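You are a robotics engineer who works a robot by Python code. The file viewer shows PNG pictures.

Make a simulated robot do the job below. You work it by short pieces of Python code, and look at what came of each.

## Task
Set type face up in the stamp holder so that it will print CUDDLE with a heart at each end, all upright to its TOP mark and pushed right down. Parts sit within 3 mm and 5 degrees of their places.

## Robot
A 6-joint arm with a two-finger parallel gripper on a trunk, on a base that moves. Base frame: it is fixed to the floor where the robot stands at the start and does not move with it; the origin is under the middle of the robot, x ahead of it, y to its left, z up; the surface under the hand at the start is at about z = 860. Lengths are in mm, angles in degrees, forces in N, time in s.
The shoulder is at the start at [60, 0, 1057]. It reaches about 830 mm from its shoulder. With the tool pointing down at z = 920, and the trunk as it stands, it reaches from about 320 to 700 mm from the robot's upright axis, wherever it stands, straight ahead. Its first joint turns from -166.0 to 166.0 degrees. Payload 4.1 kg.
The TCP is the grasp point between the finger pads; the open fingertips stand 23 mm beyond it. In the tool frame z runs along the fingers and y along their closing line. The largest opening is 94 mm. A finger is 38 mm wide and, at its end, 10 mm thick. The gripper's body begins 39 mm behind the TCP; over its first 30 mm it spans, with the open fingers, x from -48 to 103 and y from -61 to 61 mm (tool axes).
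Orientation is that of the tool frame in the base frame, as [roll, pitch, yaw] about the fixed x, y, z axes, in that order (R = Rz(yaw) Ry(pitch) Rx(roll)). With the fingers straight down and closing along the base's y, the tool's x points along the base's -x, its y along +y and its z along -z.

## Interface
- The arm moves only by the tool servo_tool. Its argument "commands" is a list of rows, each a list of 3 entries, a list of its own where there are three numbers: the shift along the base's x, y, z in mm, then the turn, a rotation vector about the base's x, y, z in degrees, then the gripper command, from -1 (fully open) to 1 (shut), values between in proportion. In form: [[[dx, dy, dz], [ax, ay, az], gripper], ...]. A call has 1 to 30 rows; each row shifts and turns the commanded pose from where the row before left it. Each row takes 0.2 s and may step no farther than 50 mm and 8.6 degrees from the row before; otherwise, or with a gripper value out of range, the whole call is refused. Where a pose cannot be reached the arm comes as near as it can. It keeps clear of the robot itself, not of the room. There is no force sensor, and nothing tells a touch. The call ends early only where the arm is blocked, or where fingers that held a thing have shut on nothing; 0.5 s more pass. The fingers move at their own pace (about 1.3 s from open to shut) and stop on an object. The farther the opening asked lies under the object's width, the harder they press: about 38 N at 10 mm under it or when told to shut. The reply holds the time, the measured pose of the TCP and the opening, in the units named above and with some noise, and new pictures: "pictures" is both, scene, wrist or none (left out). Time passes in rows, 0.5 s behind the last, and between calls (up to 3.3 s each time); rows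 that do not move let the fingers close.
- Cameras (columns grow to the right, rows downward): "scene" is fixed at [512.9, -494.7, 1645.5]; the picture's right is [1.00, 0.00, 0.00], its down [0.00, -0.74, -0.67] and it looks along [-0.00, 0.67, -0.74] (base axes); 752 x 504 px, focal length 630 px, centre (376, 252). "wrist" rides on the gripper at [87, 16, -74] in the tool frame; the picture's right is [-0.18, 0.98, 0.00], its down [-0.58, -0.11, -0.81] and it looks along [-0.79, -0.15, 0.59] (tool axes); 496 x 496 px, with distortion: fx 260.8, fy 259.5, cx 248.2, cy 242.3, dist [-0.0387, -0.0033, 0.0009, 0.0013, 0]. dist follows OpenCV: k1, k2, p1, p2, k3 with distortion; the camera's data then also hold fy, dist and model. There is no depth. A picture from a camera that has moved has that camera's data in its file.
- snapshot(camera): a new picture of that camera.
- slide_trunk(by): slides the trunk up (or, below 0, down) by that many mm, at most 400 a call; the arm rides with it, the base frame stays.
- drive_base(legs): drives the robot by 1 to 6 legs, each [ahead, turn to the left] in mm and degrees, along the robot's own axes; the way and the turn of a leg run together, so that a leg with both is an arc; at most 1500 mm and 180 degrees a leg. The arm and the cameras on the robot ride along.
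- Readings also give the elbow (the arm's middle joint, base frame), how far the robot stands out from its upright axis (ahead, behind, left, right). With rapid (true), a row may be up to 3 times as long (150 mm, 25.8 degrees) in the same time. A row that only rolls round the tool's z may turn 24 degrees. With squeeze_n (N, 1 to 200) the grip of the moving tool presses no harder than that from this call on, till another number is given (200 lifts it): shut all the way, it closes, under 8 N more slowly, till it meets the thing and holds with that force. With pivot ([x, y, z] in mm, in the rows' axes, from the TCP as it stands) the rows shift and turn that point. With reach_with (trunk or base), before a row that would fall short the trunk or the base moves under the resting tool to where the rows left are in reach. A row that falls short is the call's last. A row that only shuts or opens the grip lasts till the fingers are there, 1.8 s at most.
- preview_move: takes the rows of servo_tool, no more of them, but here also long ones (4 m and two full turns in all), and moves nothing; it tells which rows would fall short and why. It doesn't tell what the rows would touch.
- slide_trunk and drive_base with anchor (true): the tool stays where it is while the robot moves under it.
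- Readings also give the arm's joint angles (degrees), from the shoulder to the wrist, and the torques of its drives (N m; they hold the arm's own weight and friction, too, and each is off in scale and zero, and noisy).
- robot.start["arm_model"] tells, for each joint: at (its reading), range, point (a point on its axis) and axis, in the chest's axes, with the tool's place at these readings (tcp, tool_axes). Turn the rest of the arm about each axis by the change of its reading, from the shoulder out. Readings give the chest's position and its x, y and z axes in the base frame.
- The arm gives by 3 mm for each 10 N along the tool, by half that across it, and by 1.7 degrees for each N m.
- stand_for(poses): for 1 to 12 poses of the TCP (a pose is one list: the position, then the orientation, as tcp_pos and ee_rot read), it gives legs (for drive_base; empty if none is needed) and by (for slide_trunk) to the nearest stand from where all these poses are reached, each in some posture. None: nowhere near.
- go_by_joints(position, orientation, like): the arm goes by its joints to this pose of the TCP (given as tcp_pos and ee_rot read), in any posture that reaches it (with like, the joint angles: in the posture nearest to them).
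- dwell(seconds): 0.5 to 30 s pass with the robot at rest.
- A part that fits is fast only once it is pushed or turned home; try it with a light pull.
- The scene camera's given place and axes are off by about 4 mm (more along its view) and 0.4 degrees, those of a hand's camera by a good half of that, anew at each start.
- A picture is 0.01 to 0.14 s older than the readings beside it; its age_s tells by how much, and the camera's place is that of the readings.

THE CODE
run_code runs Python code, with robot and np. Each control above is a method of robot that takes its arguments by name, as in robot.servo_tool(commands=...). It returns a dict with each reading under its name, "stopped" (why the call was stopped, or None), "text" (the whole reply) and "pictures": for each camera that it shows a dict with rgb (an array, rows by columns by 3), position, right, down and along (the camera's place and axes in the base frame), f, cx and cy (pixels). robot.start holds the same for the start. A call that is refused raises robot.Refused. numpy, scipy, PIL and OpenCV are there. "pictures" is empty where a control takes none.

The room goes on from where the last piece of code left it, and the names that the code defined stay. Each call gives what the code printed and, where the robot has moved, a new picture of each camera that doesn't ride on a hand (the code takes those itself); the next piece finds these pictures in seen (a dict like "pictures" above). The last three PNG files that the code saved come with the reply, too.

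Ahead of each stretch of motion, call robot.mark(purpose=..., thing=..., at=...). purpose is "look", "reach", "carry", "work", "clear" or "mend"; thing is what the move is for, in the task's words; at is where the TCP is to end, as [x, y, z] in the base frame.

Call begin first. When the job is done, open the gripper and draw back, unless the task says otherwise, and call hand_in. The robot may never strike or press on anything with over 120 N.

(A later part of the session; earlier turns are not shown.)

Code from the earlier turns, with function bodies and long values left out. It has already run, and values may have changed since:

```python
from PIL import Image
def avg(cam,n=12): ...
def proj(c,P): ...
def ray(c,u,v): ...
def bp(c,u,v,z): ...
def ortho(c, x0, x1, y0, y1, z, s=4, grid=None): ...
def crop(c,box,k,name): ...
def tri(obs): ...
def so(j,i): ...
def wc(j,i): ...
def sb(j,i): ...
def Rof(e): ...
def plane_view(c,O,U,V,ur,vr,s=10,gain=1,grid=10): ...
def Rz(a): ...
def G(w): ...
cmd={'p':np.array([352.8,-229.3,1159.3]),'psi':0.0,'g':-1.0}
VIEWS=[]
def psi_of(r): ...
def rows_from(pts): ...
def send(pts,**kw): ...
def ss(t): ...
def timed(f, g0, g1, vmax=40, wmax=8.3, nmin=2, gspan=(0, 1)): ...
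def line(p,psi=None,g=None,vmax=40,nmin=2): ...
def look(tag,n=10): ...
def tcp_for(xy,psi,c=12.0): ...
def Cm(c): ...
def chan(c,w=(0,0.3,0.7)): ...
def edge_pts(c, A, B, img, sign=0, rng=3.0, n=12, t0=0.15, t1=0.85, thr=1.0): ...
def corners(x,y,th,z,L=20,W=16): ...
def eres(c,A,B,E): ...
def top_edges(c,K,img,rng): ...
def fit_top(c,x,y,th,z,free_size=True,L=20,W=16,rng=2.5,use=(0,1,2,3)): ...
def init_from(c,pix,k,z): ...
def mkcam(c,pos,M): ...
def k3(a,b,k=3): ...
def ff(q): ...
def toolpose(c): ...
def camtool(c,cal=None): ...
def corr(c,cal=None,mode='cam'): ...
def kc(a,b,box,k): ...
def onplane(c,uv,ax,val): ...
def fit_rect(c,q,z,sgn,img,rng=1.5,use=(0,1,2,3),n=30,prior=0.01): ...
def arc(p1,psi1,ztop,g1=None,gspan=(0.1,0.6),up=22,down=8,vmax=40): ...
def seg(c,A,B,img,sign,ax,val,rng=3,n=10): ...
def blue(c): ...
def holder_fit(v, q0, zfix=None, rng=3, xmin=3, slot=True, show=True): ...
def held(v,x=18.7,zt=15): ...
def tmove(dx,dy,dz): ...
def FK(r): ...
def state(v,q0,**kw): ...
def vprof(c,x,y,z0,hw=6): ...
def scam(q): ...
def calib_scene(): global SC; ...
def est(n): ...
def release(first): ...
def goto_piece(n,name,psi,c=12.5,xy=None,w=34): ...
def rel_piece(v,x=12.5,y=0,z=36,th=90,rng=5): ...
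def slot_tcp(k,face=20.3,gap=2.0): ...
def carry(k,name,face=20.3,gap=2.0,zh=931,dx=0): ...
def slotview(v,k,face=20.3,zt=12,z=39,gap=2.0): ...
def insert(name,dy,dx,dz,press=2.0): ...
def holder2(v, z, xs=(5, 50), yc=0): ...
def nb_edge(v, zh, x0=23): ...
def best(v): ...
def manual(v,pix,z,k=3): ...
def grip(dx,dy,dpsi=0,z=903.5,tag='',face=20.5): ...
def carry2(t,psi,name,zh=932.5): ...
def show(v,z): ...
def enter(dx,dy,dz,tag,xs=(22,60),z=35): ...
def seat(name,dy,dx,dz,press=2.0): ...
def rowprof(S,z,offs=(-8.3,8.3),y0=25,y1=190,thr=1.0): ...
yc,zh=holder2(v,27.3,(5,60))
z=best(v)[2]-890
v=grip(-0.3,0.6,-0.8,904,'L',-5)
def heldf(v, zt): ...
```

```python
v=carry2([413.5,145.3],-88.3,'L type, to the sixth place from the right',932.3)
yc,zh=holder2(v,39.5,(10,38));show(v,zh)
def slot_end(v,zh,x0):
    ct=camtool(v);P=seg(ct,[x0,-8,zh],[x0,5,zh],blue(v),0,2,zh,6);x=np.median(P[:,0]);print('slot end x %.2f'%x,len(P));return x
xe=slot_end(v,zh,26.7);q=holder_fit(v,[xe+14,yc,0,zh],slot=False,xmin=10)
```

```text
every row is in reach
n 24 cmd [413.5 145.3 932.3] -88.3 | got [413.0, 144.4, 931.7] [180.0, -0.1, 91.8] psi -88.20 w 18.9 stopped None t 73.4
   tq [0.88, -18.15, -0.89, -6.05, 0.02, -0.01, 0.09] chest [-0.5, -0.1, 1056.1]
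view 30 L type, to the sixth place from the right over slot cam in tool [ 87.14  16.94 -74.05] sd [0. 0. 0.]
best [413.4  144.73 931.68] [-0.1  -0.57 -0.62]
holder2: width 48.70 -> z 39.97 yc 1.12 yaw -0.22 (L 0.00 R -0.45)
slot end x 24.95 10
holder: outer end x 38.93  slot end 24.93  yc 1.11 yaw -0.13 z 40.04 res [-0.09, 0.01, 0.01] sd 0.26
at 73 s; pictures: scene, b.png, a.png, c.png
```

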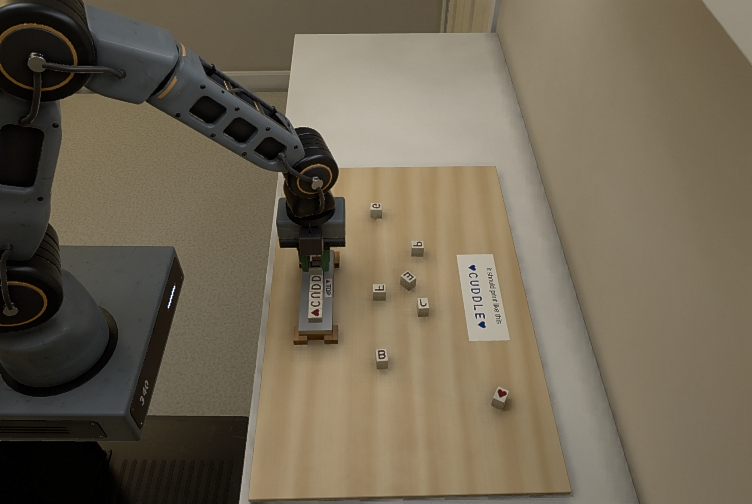

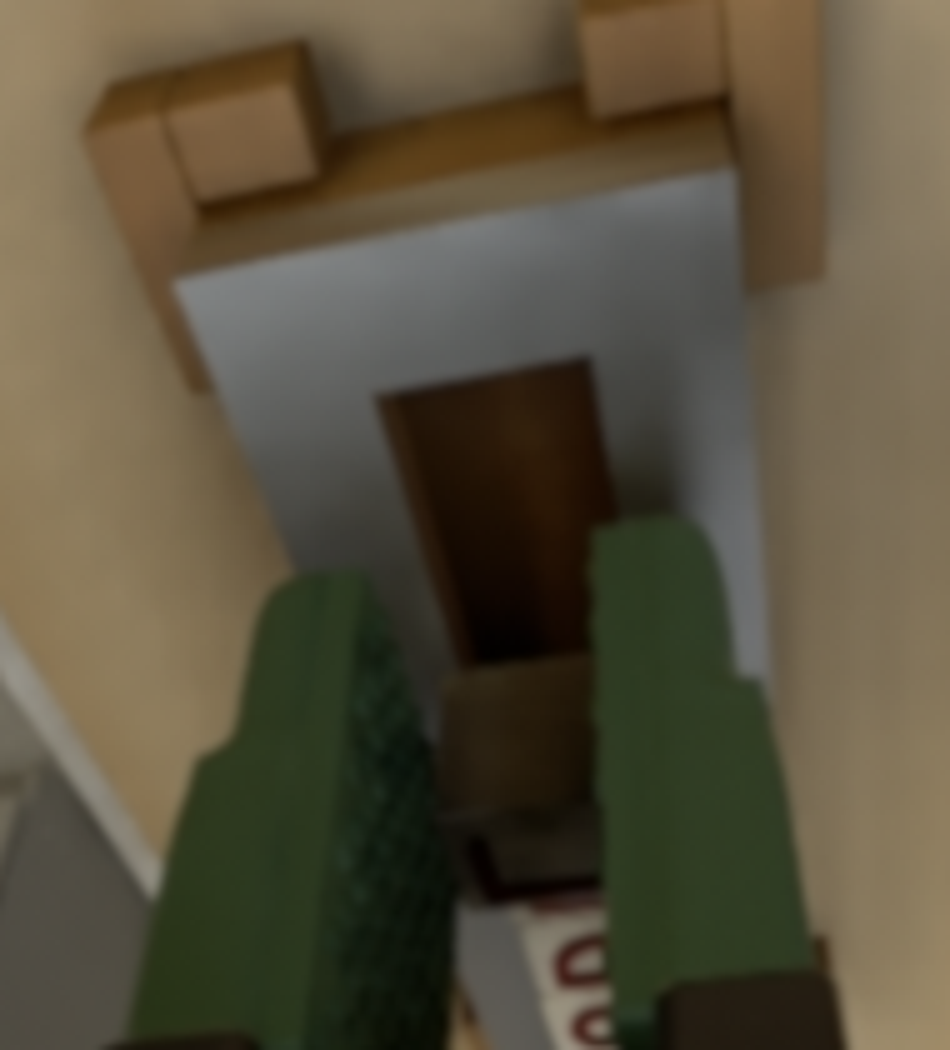

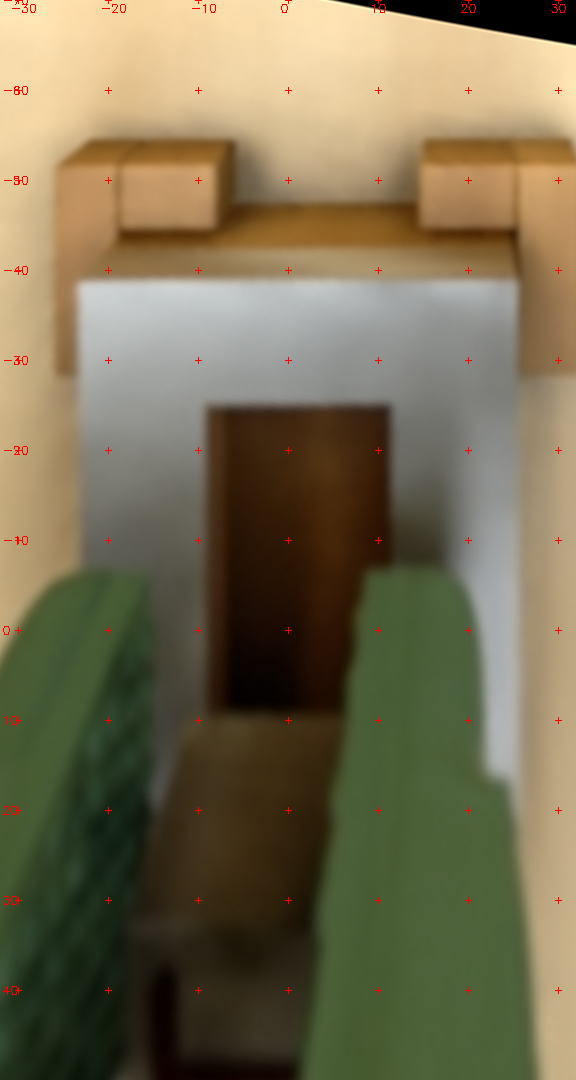

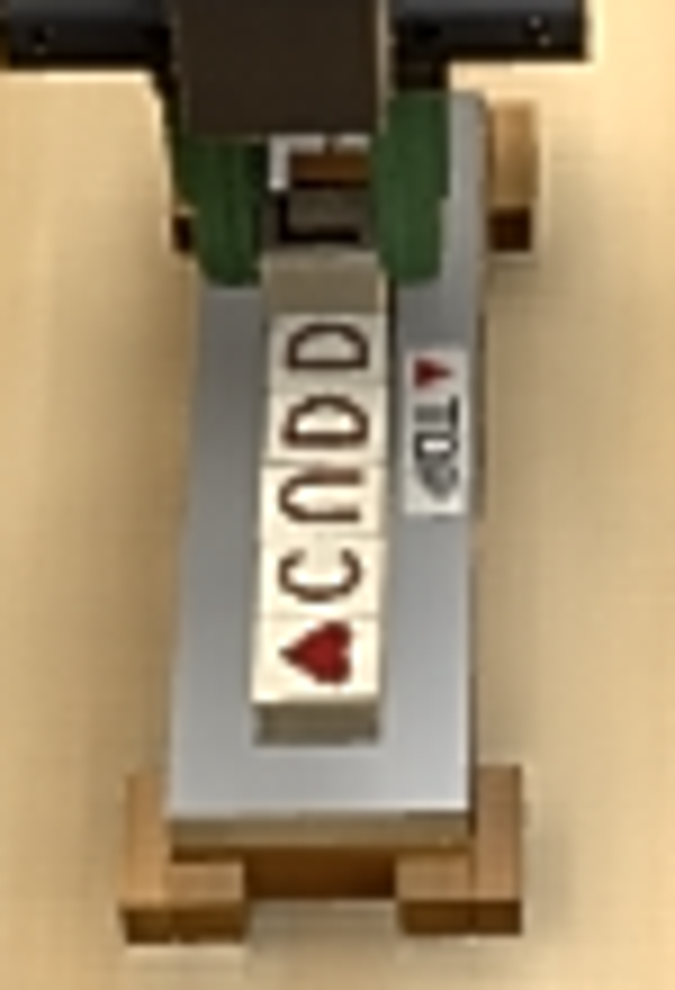

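```python
v,yc,zh=enter(-0.5,1.6,5.8,'L',(10,38),34.3);xe=slot_end(v,zh,25.5)
```

```text
n 3 cmd [415.11 144.85 926.5 ] -88.3 | got [415.1, 145.0, 926.1] [-179.9, -0.1, 91.7] psi -88.30 w 18.9 stopped None t 74.3
   tq [0.3, -17.53, -0.52, -6.82, -0.07, -0.2, 0.18] chest [-0.6, 0.0, 1056.1]
view 31 L entering cam in tool [ 88.57  16.5  -73.67] sd [0. 0. 0.]
best [415.44 145.43 925.57] [ 0.32  0.58 -0.93]
holder2: width 49.30 -> z 33.42 yc -0.59 yaw 0.00 (L 0.00 R 0.00)
slot end x 25.86 10
at 74 s; pictures: scene, b.png
```

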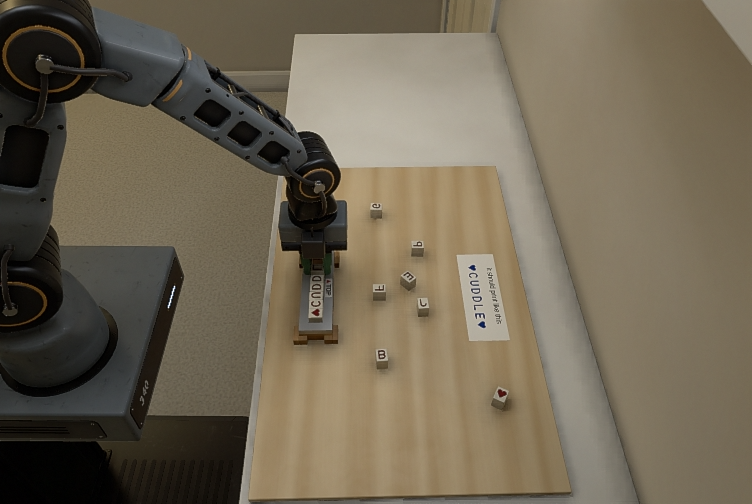

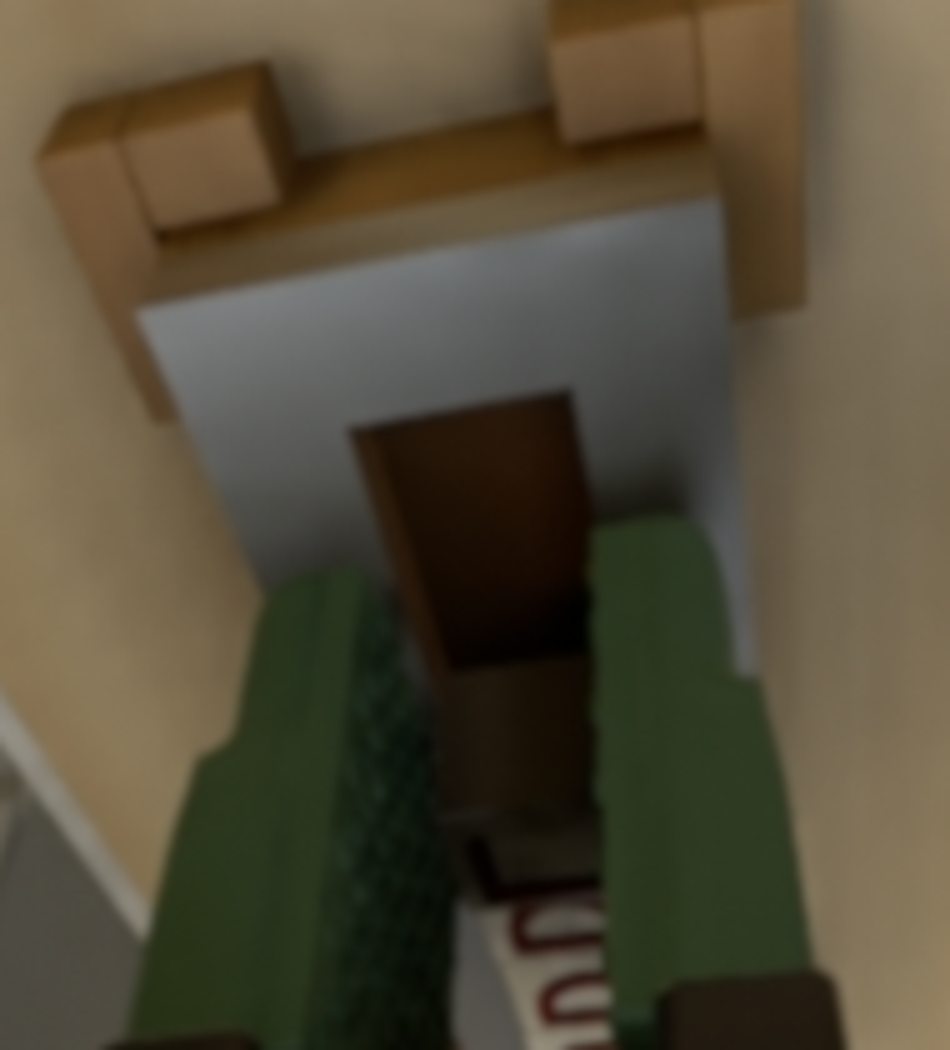

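```python
S6,_=avg('scene',12)
print(rowprof(S6,906.3,y0=95,y1=160,thr=0.5));print(rowprof(S6,906.3+6.0,y0=95,y1=160,thr=0.4))
Image.fromarray(np.hstack([plane_view(camtool(v),[0,0,z],[0,1,0],[-1,0,0],(-20,20),(-5,75),12,2.2,5) for z in(13.3,19.4)])).save('a.png')
S6['rgb']=S6['rgb']*1.6;crop(S6,(295,245,340,305),16,'c.png')
```

```text
[(97.0, -0.6), (102.0, -0.5), (105.8, -0.6), (118.2, -0.7), (122.4, -2.0), (128.3, 0.6), (130.7, -1.0), (154.7, 0.8), (157.3, -1.1)]
[(100.7, -0.6), (105.5, -0.7), (113.5, -1.1), (117.5, -1.9), (119.9, 0.5), (123.2, 0.5), (125.8, -1.0), (139.4, -0.6), (149.5, 1.2), (152.0, -1.0)]
at 74 s; pictures: a.png, c.png
```

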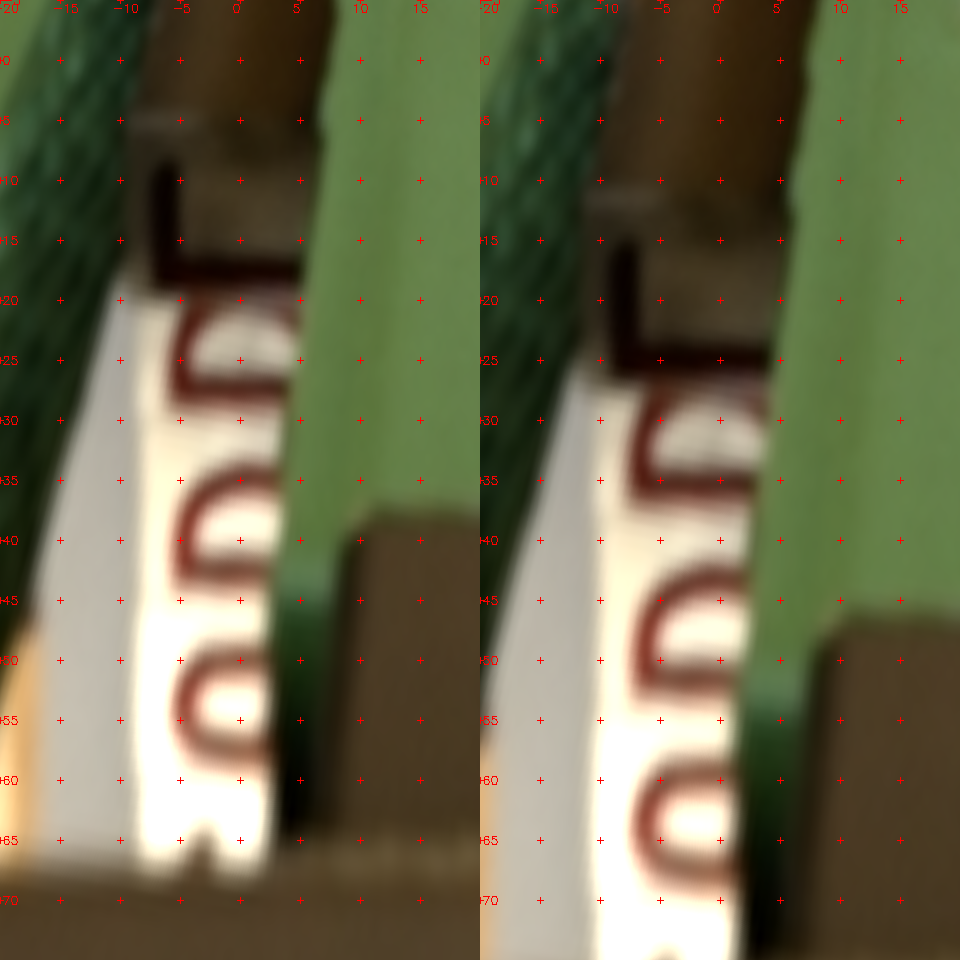

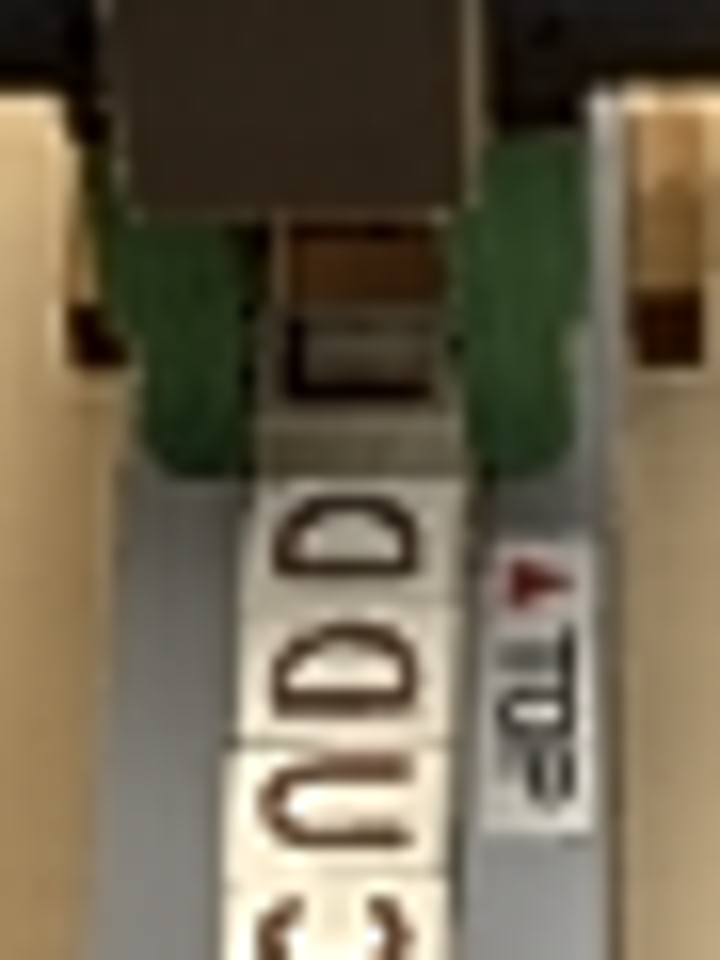

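```python
v=seat('push the L right down beside the D',0,-2.3,6.0)
yc,zh=holder2(v,27.5,(14,40));xe=slot_end(v,zh,28);show(v,zh)
```

```text
n 3 cmd [415.18 142.55 918.5 ] -88.3 | got [415.7, 143.6, 919.6] [180.0, -0.1, 91.7] psi -88.30 w 18.9 stopped None t 75.1
   tq [0.38, -14.9, -0.91, -4.97, 0.1, -0.39, 0.1] chest [-1.0, -0.1, 1056.2]
view 32 push the L right down beside the D cam in tool [ 85.77  16.85 -74.65] sd [0. 0. 0.]
best [416.12 143.01 919.73] [0.94 0.46 1.23]
holder2: width 48.55 -> z 28.23 yc -0.61 yaw -0.25 (L -1.27 R 0.76)
slot end x 27.53 10
at 75 s; pictures: scene, b.png, a.png, c.png
```

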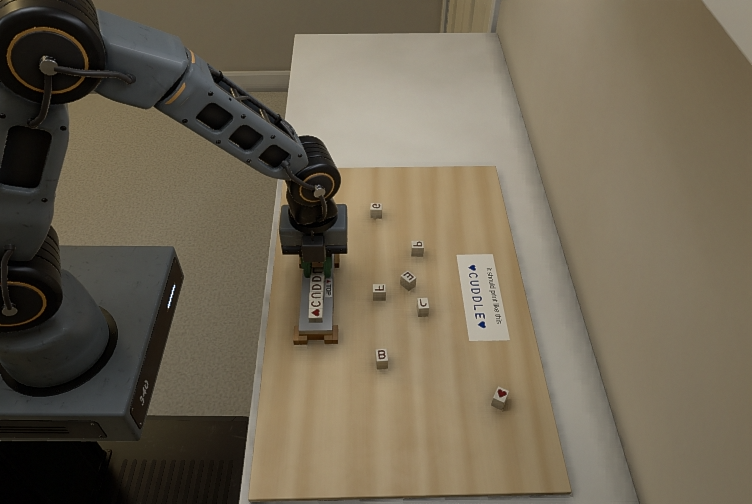

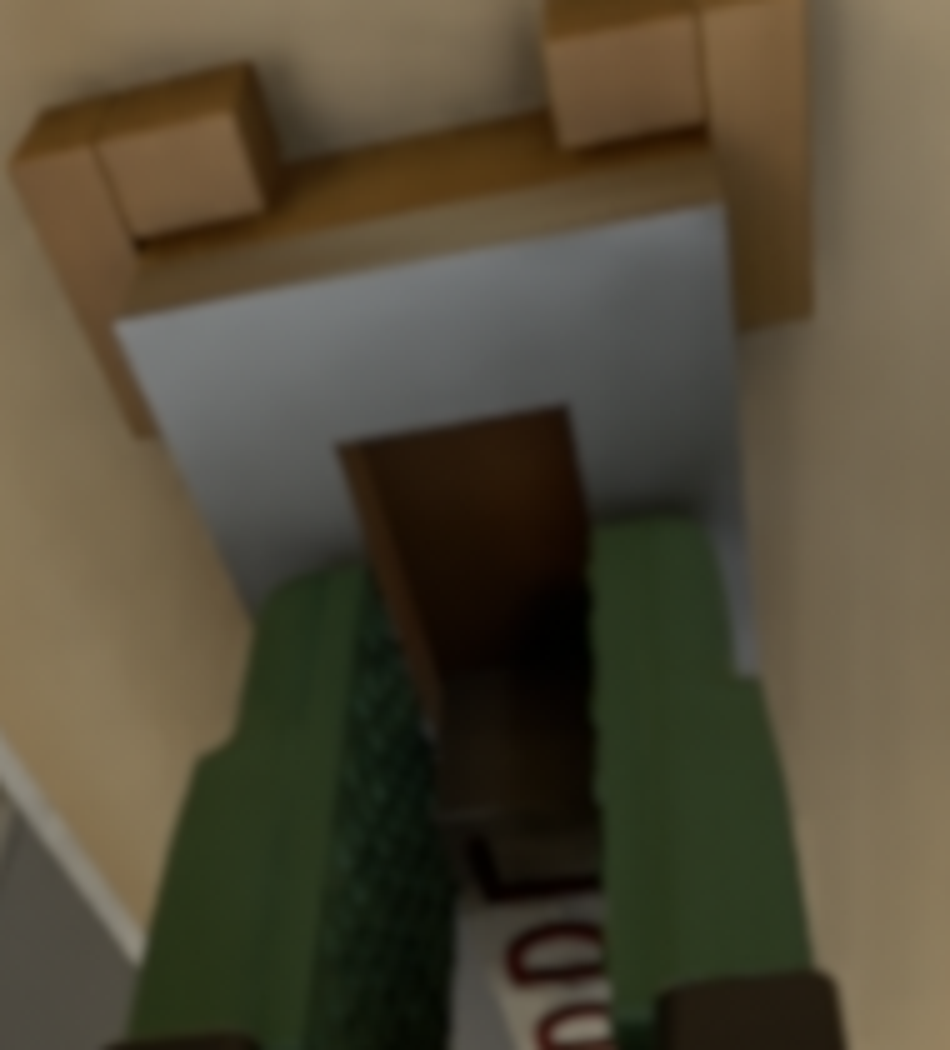

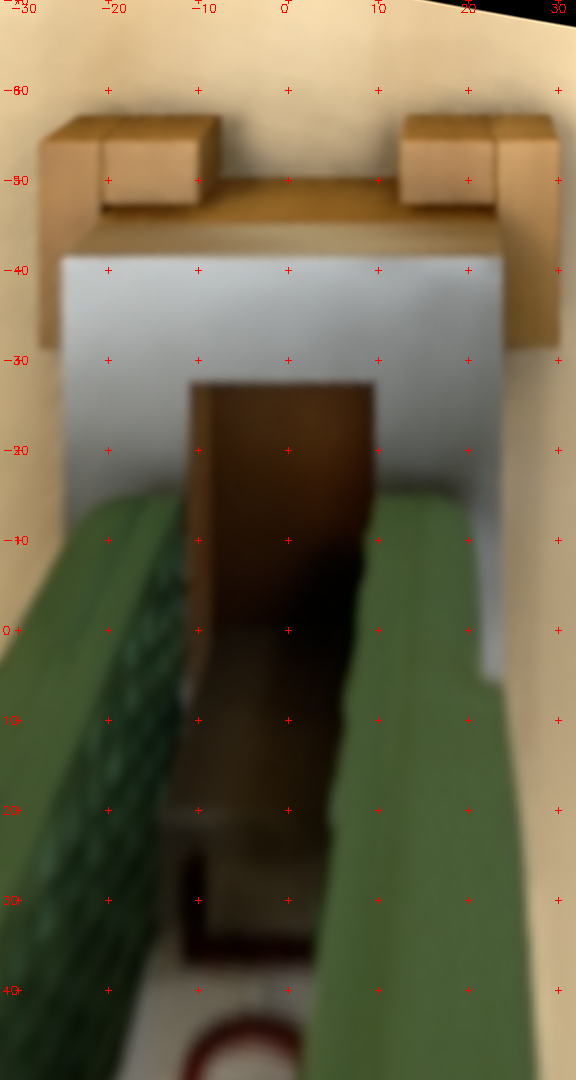

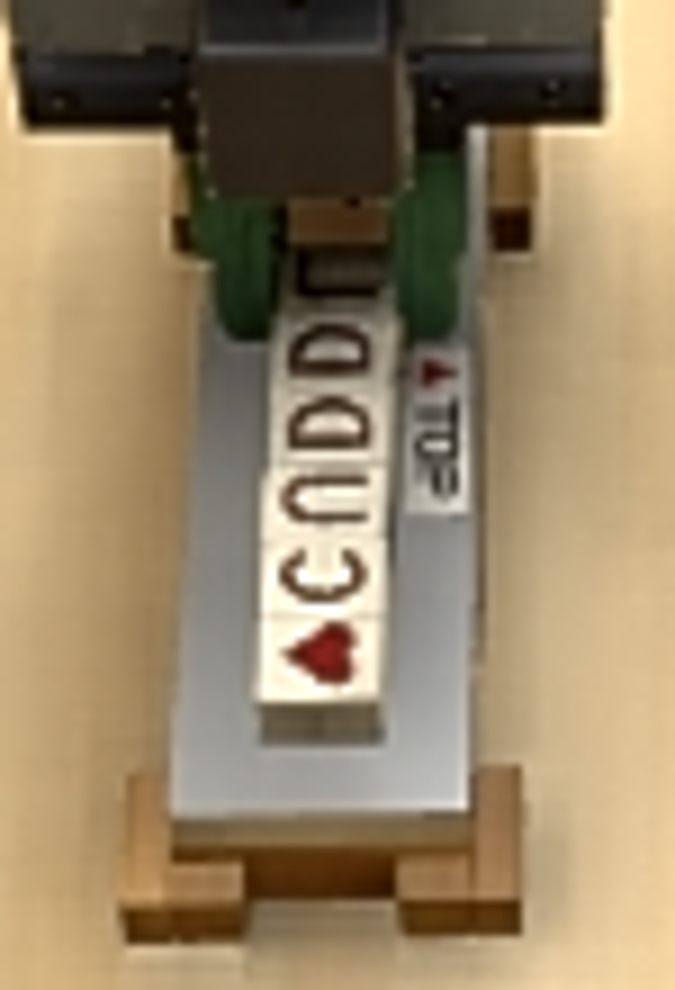

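```python
release(tmove(0,0,-1.3))
v=goto_piece('E','E type',42,c=-12.3,xy=(555.9-1.0,134.0));z=best(v)[2]-890.3;print(best(v),best(v)-cmd['p'])
crop(v,(0,0,496,330),3,'a.png')
Image.fromarray(plane_view(camtool(v),[0,0,z],[0,1,0],[-1,0,0],(-35,35),(-50,30),12,1.8,5)).save('b.png')
```

```text
n 2 cmd [415.18 142.55 919.8 ] -88.3 | got [415.8, 143.7, 919.5] [180.0, -0.1, 91.7] psi -88.30 w 33.9 stopped None t 76.0
   tq [0.78, -17.23, -0.65, -5.78, -0.03, -0.05, 0.1] chest [-0.6, -0.1, 1056.1]
every row is in reach
n 18 cmd [545.76 125.77 926.  ] 42.0 | got [543.9, 124.7, 926.0] [179.8, -0.1, -137.8] psi 42.20 w 33.9 stopped None t 80.0
   tq [1.02, -23.13, -1.09, -7.14, -0.1, -0.08, 0.22] chest [-0.8, -0.1, 1056.2]
view 33 E hover cam in tool [ 85.91  15.81 -73.5 ] sd [0. 0. 0.]
[544.75 124.81 925.45] [-1.01 -0.96 -0.55]
at 80 s; pictures: scene, a.png, b.png
```

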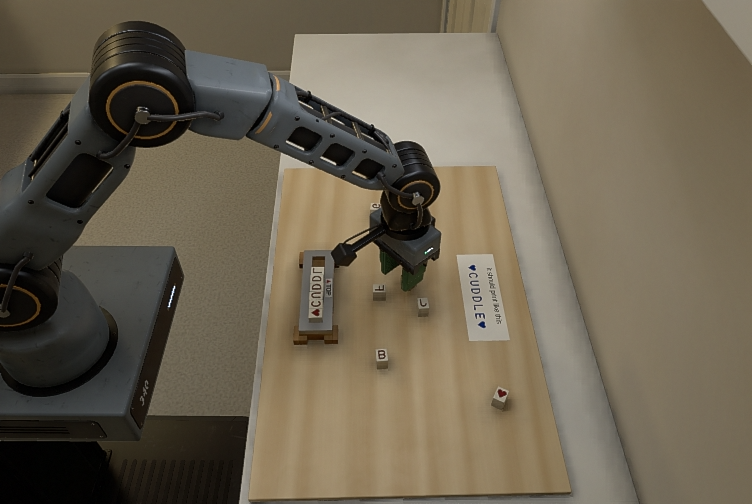

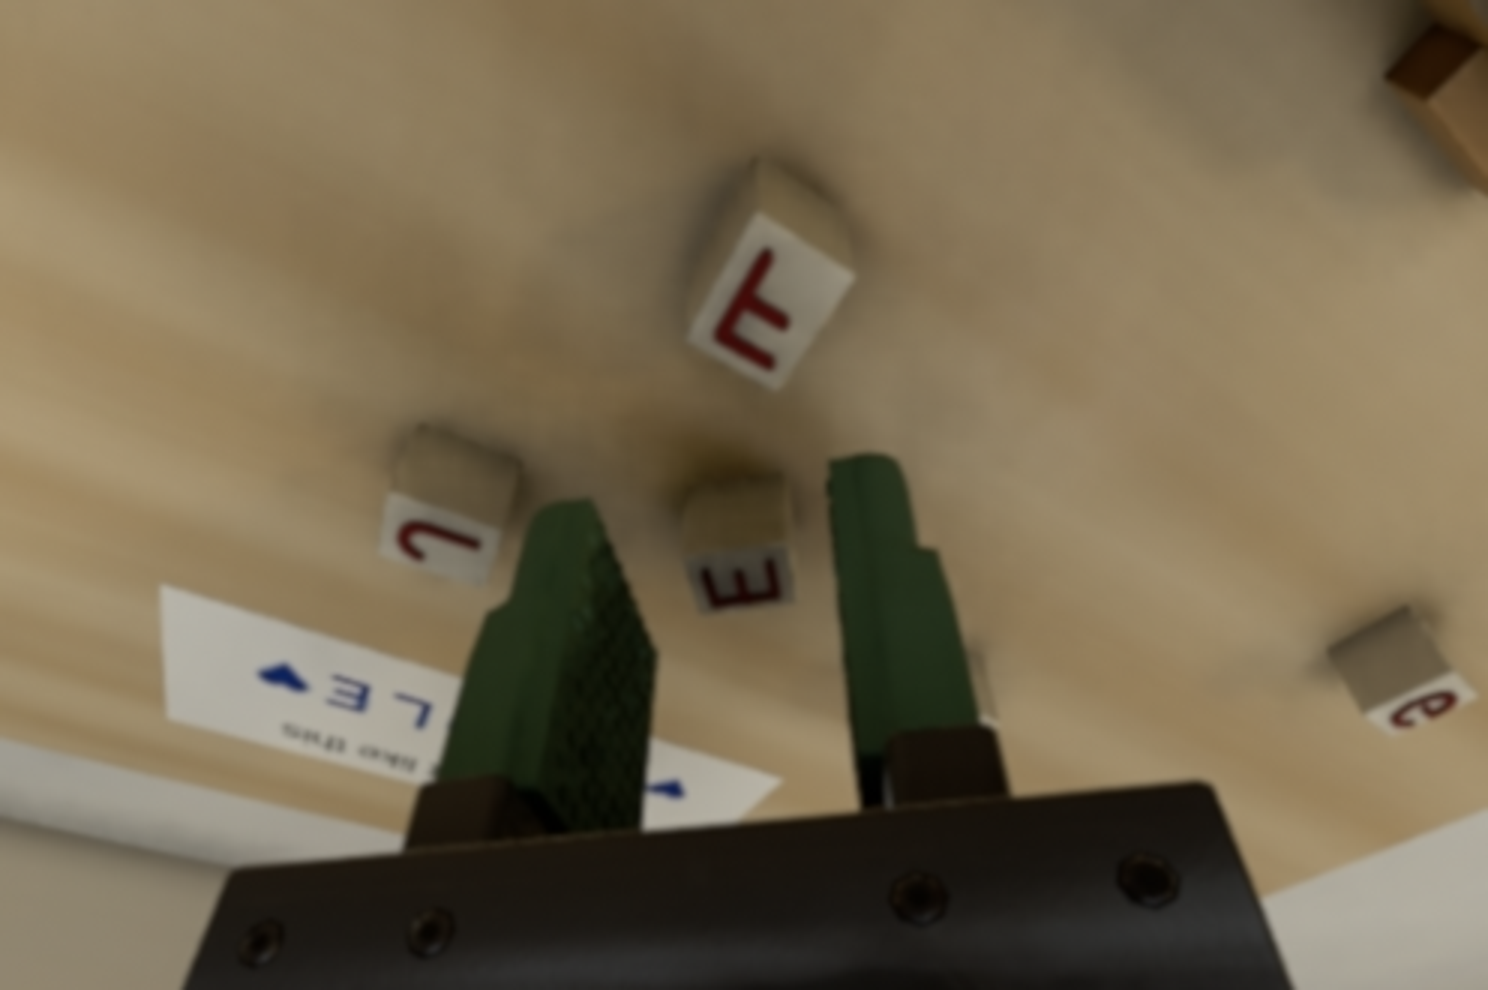

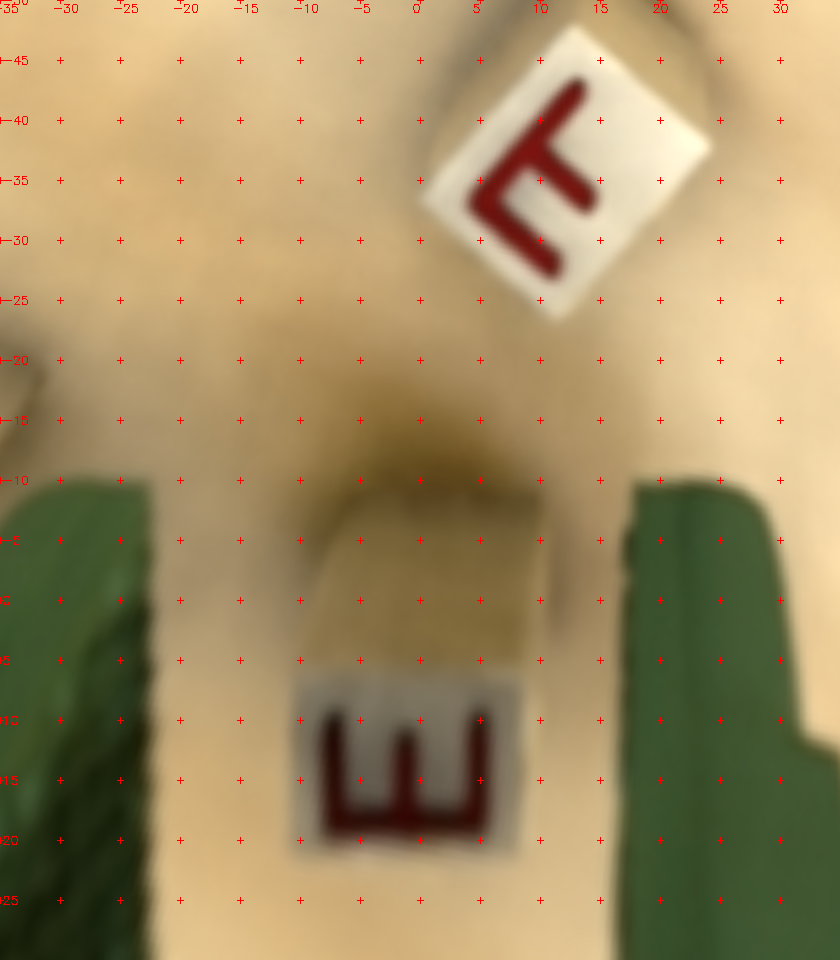

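```python
v=grip(0,-1.0,-0.2,904.3,'E',-5);heldf(v,best(v)[2]-890.8)
```

```text
n 4 cmd [546.43 125.03 904.3 ] 41.8 | got [546.7, 124.1, 902.4] [179.9, -0.1, -137.9] psi 42.10 w 18.9 stopped None t 82.2
   tq [0.51, -24.02, -0.81, -6.9, -0.01, 0.04, 0.14] chest [-0.6, -0.1, 1056.1]
view 34 E gripped cam in tool [ 87.35  16.67 -74.22] sd [0. 0. 0.]
best [546.51 124.16 902.39] [ 0.08 -0.86 -1.91]
held: yl -11.12 yr nan yc nan yl_low -9.96 ztop 12.19 zbot 31.02
near top edge x -4.37 (top z 11.6) 10
at 82 s; pictures: scene, a.png, b.png
```

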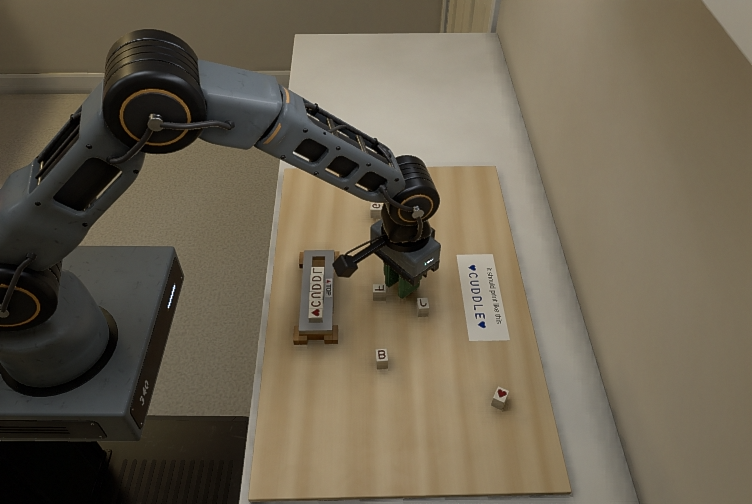

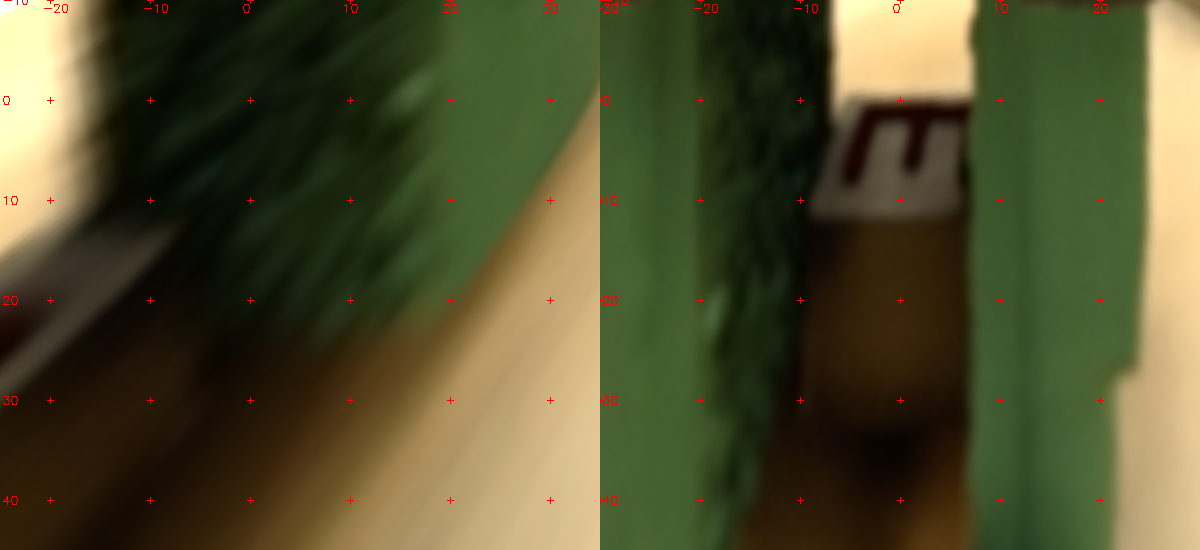

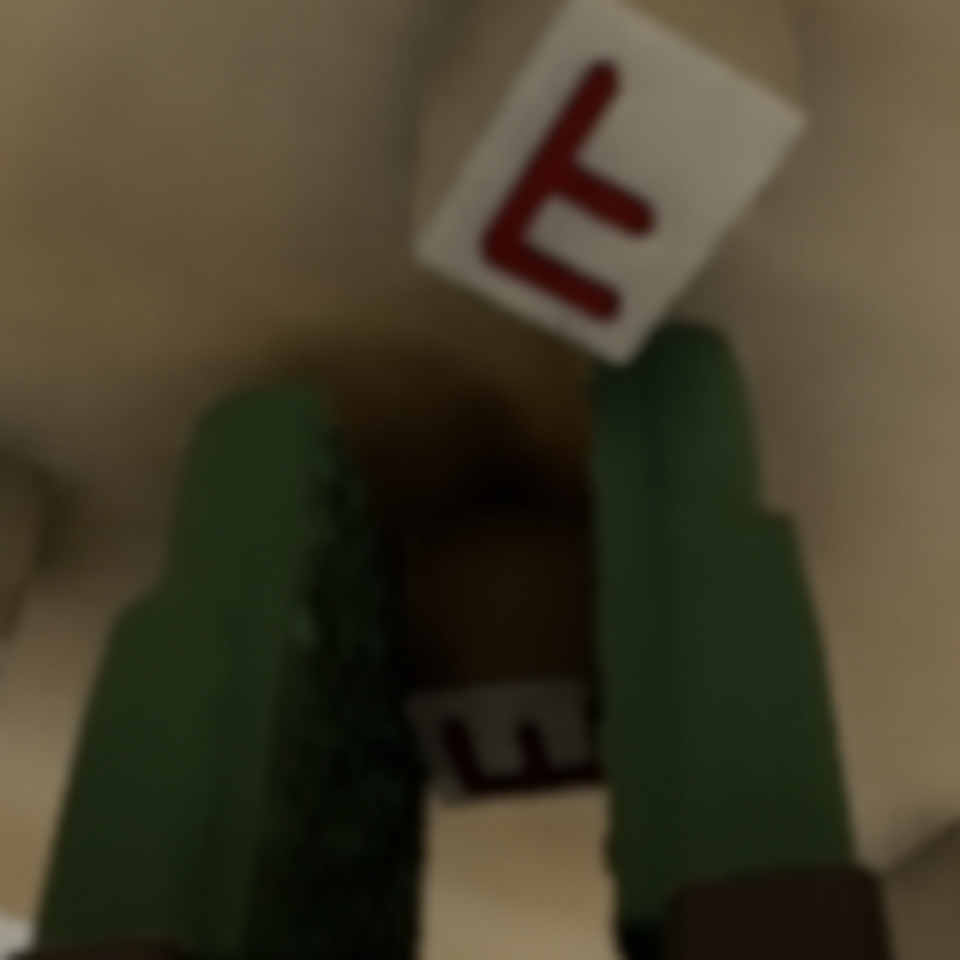

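```python
v=carry2([414.6,161.8],-88.3,'E type, to the seventh place from the right',931.3)
yc,zh=holder2(v,38.5,(8,21));show(v,zh)
xe=slot_end(v,zh,9);q=holder_fit(v,[xe+14,yc,0,zh],slot=False,xmin=8)
```

```text
every row is in reach
n 21 cmd [414.6 161.8 931.3] -88.3 | got [414.5, 161.9, 930.4] [179.9, 0.1, 92.1] psi -87.90 w 18.9 stopped None t 86.8
   tq [0.73, -17.05, -0.94, -6.58, -0.05, -0.08, 0.15] chest [-0.6, -0.1, 1056.1]
view 35 E type, to the seventh place from the right over slot cam in tool [ 87.21  17.14 -73.92] sd [0. 0. 0.]
best [415.03 162.28 930.25] [ 0.43  0.48 -1.05]
holder2: width 49.10 -> z 38.04 yc 0.62 yaw -5.25 (L -10.50 R 0.00)
slot end x 8.23 10
holder: outer end x 22.19  slot end 8.19  yc 0.02 yaw 0.14 z 38.16 res [-0.05, 0.0, -0.11] sd 0.36
at 87 s; pictures: scene, b.png, a.png, c.png
```

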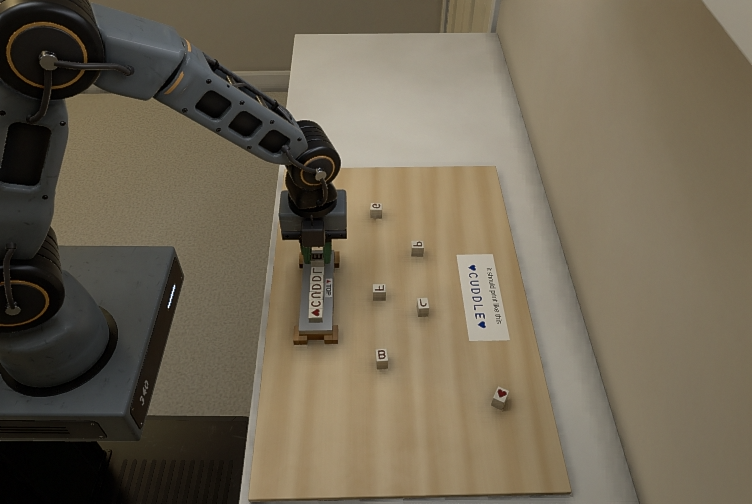

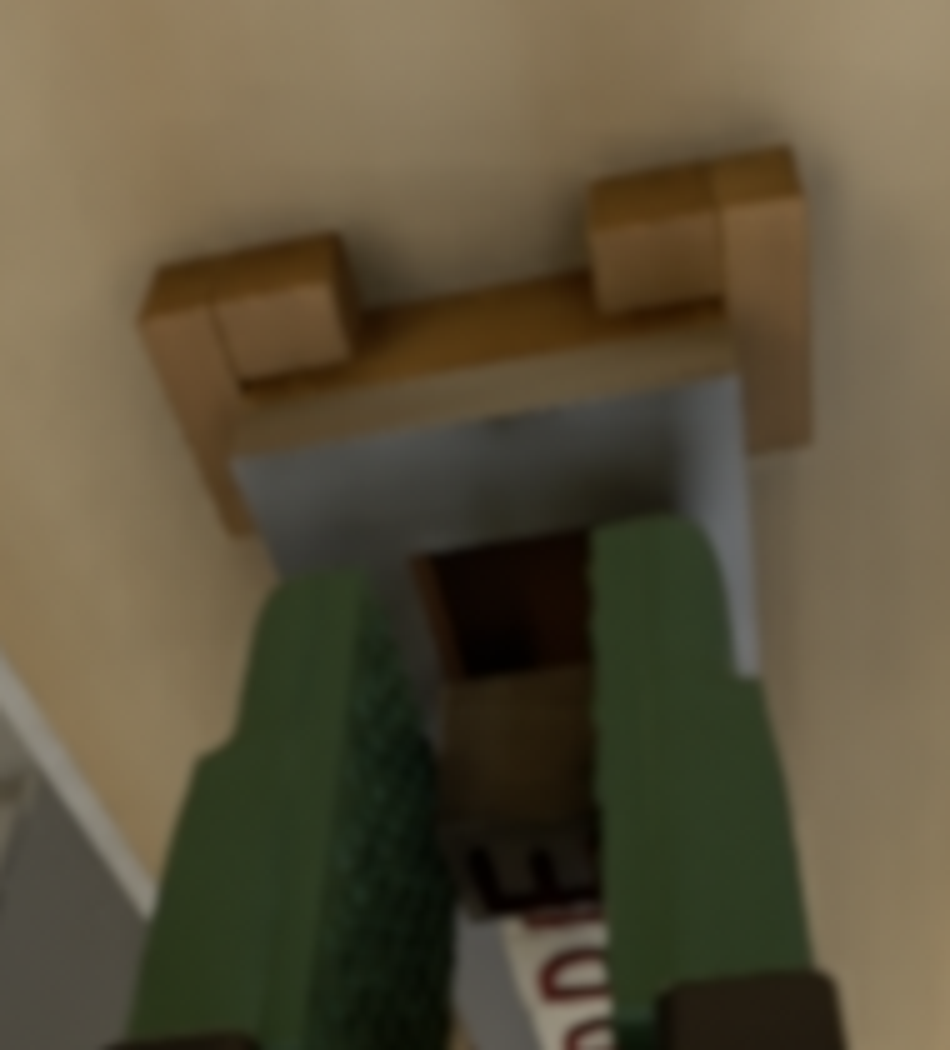

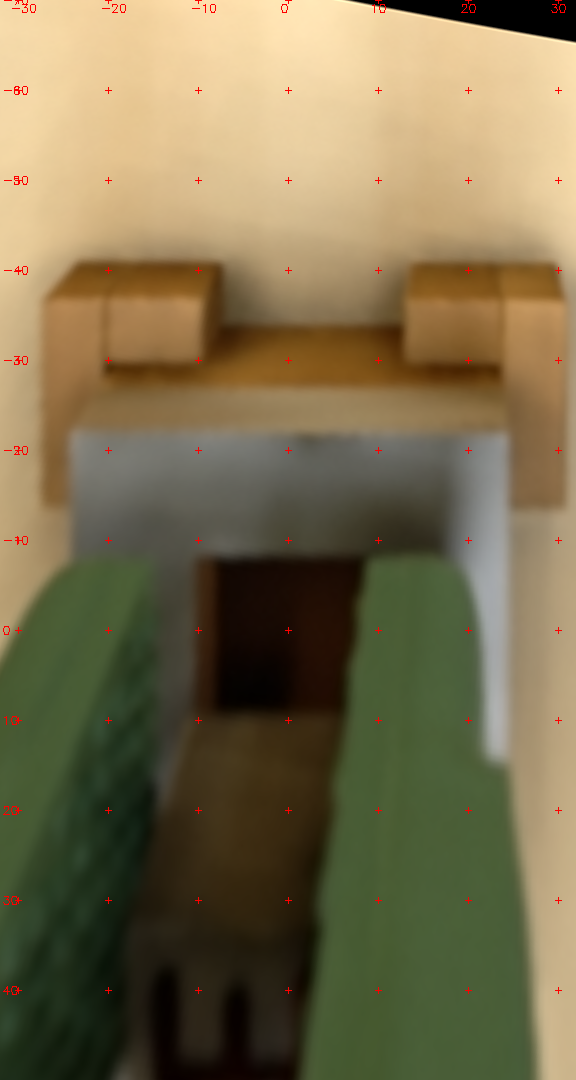

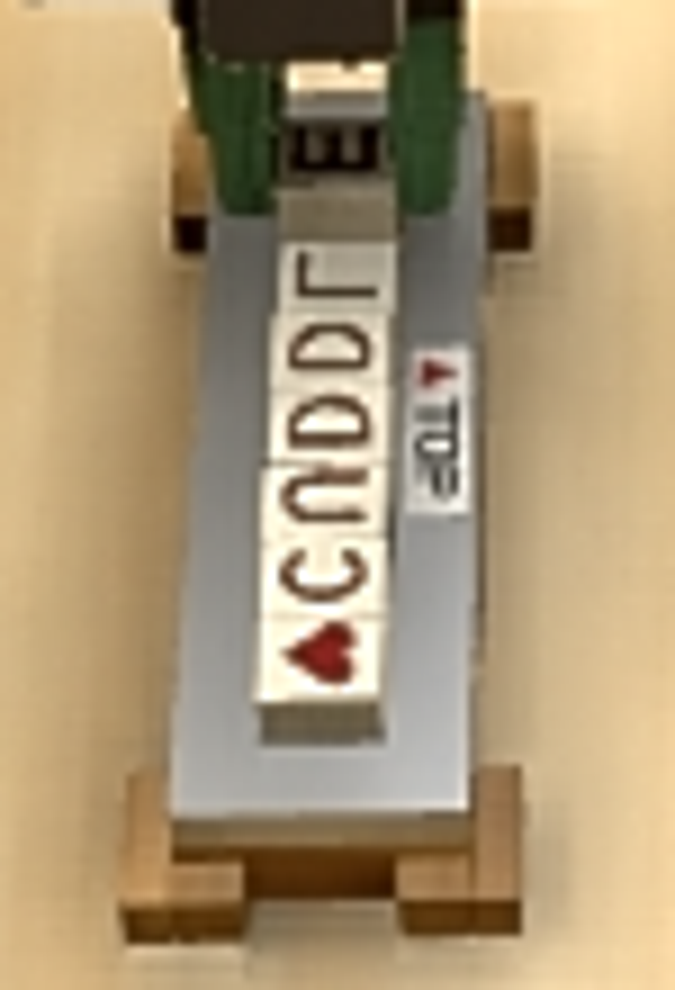

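```python
v,yc,zh=enter(-1.2,0.55,5.8,'E',(12,22),32.4);xe=slot_end(v,32.4,9.4);q=holder_fit(v,[xe+14,-0.5,0,32.4],slot=False,xmin=13)
```

```text
n 3 cmd [415.19 160.62 925.5 ] -88.3 | got [415.0, 159.9, 926.3] [-180.0, 0.1, 92.1] psi -87.90 w 18.9 stopped None t 87.6
   tq [0.68, -16.85, -0.56, -6.19, -0.2, -0.43, 0.12] chest [-1.0, -0.1, 1056.2]
view 36 E entering cam in tool [ 87.3   17.32 -74.05] sd [0. 0. 0.]
best [415.59 160.31 926.25] [ 0.41 -0.31  0.75]
holder2: width 48.00 -> z 34.40 yc 0.50 yaw -9.07 (L -18.14 R 0.00)
slot end x 10.84 10
holder: outer end x 23.46  slot end 9.46  yc -0.68 yaw 0.20 z 34.36 res [-0.05, 0.01, -0.17] sd 0.29
at 88 s; pictures: scene, b.png
```

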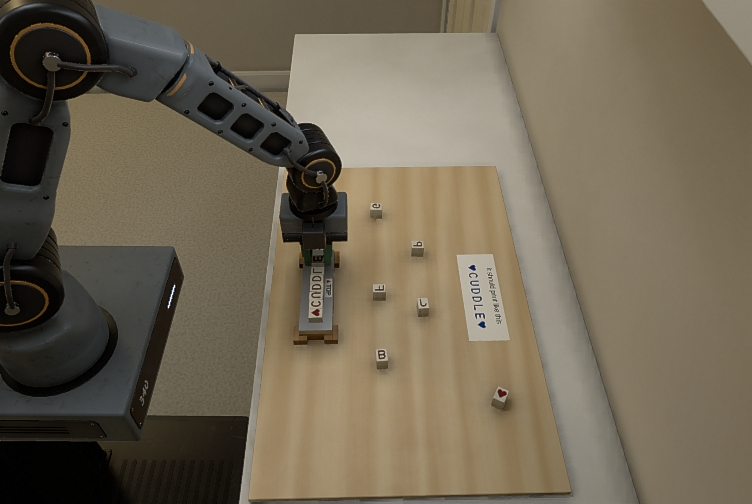

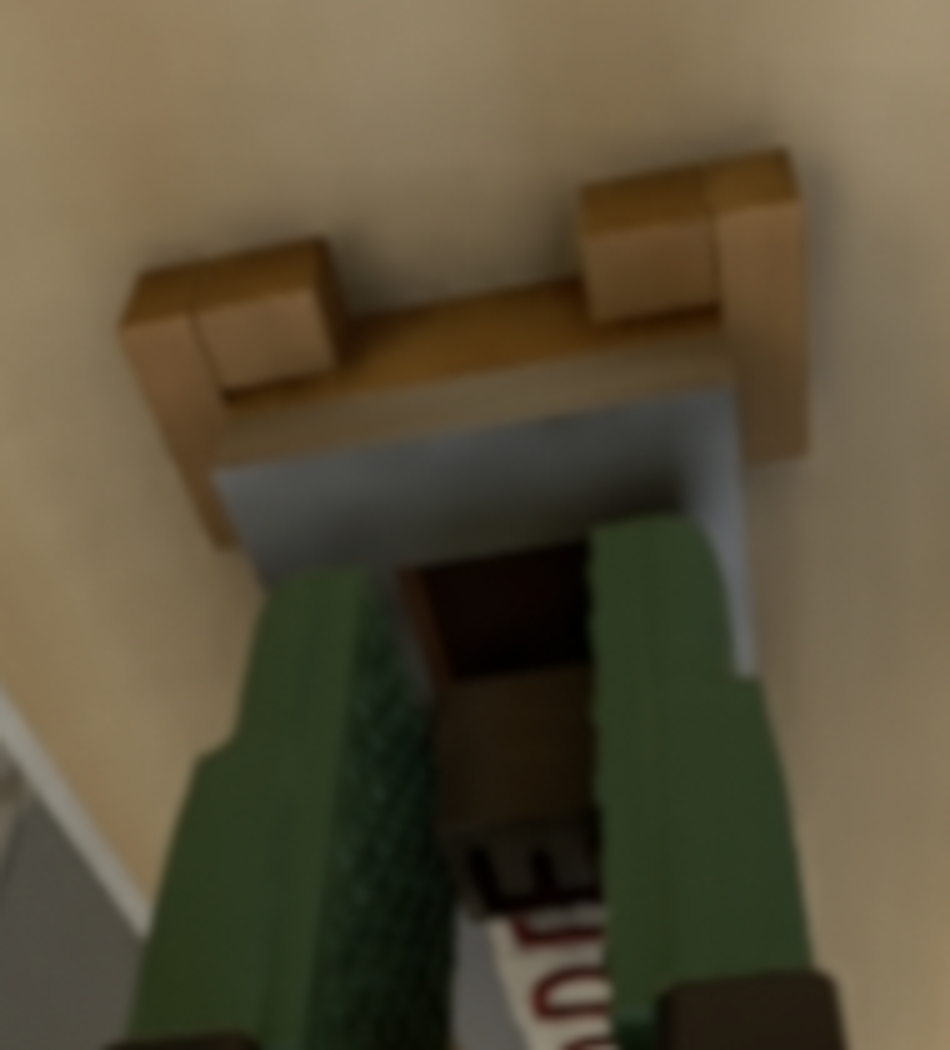

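```python
Image.fromarray(np.hstack([plane_view(camtool(VIEWS[k]),[0,0,z],[0,1,0],[-1,0,0],(-18,2),(-12,22),24,4.5,2) for k,z in((31,33.7),(35,38.1),(36,34.4))])).save('a.png')
Image.fromarray(np.hstack([plane_view(camtool(VIEWS[k]),[-5,0,0],[0,1,0],[0,0,-1],(-16,10),(-42,4),20,5,2) for k in(30,31,35,36)])).save('b.png')
S6,_=avg('scene',12);S6['rgb']=S6['rgb']*1.8;crop(S6,(295,240,340,290),18,'c.png')
```

```text
at 88 s; pictures: a.png, c.png
```

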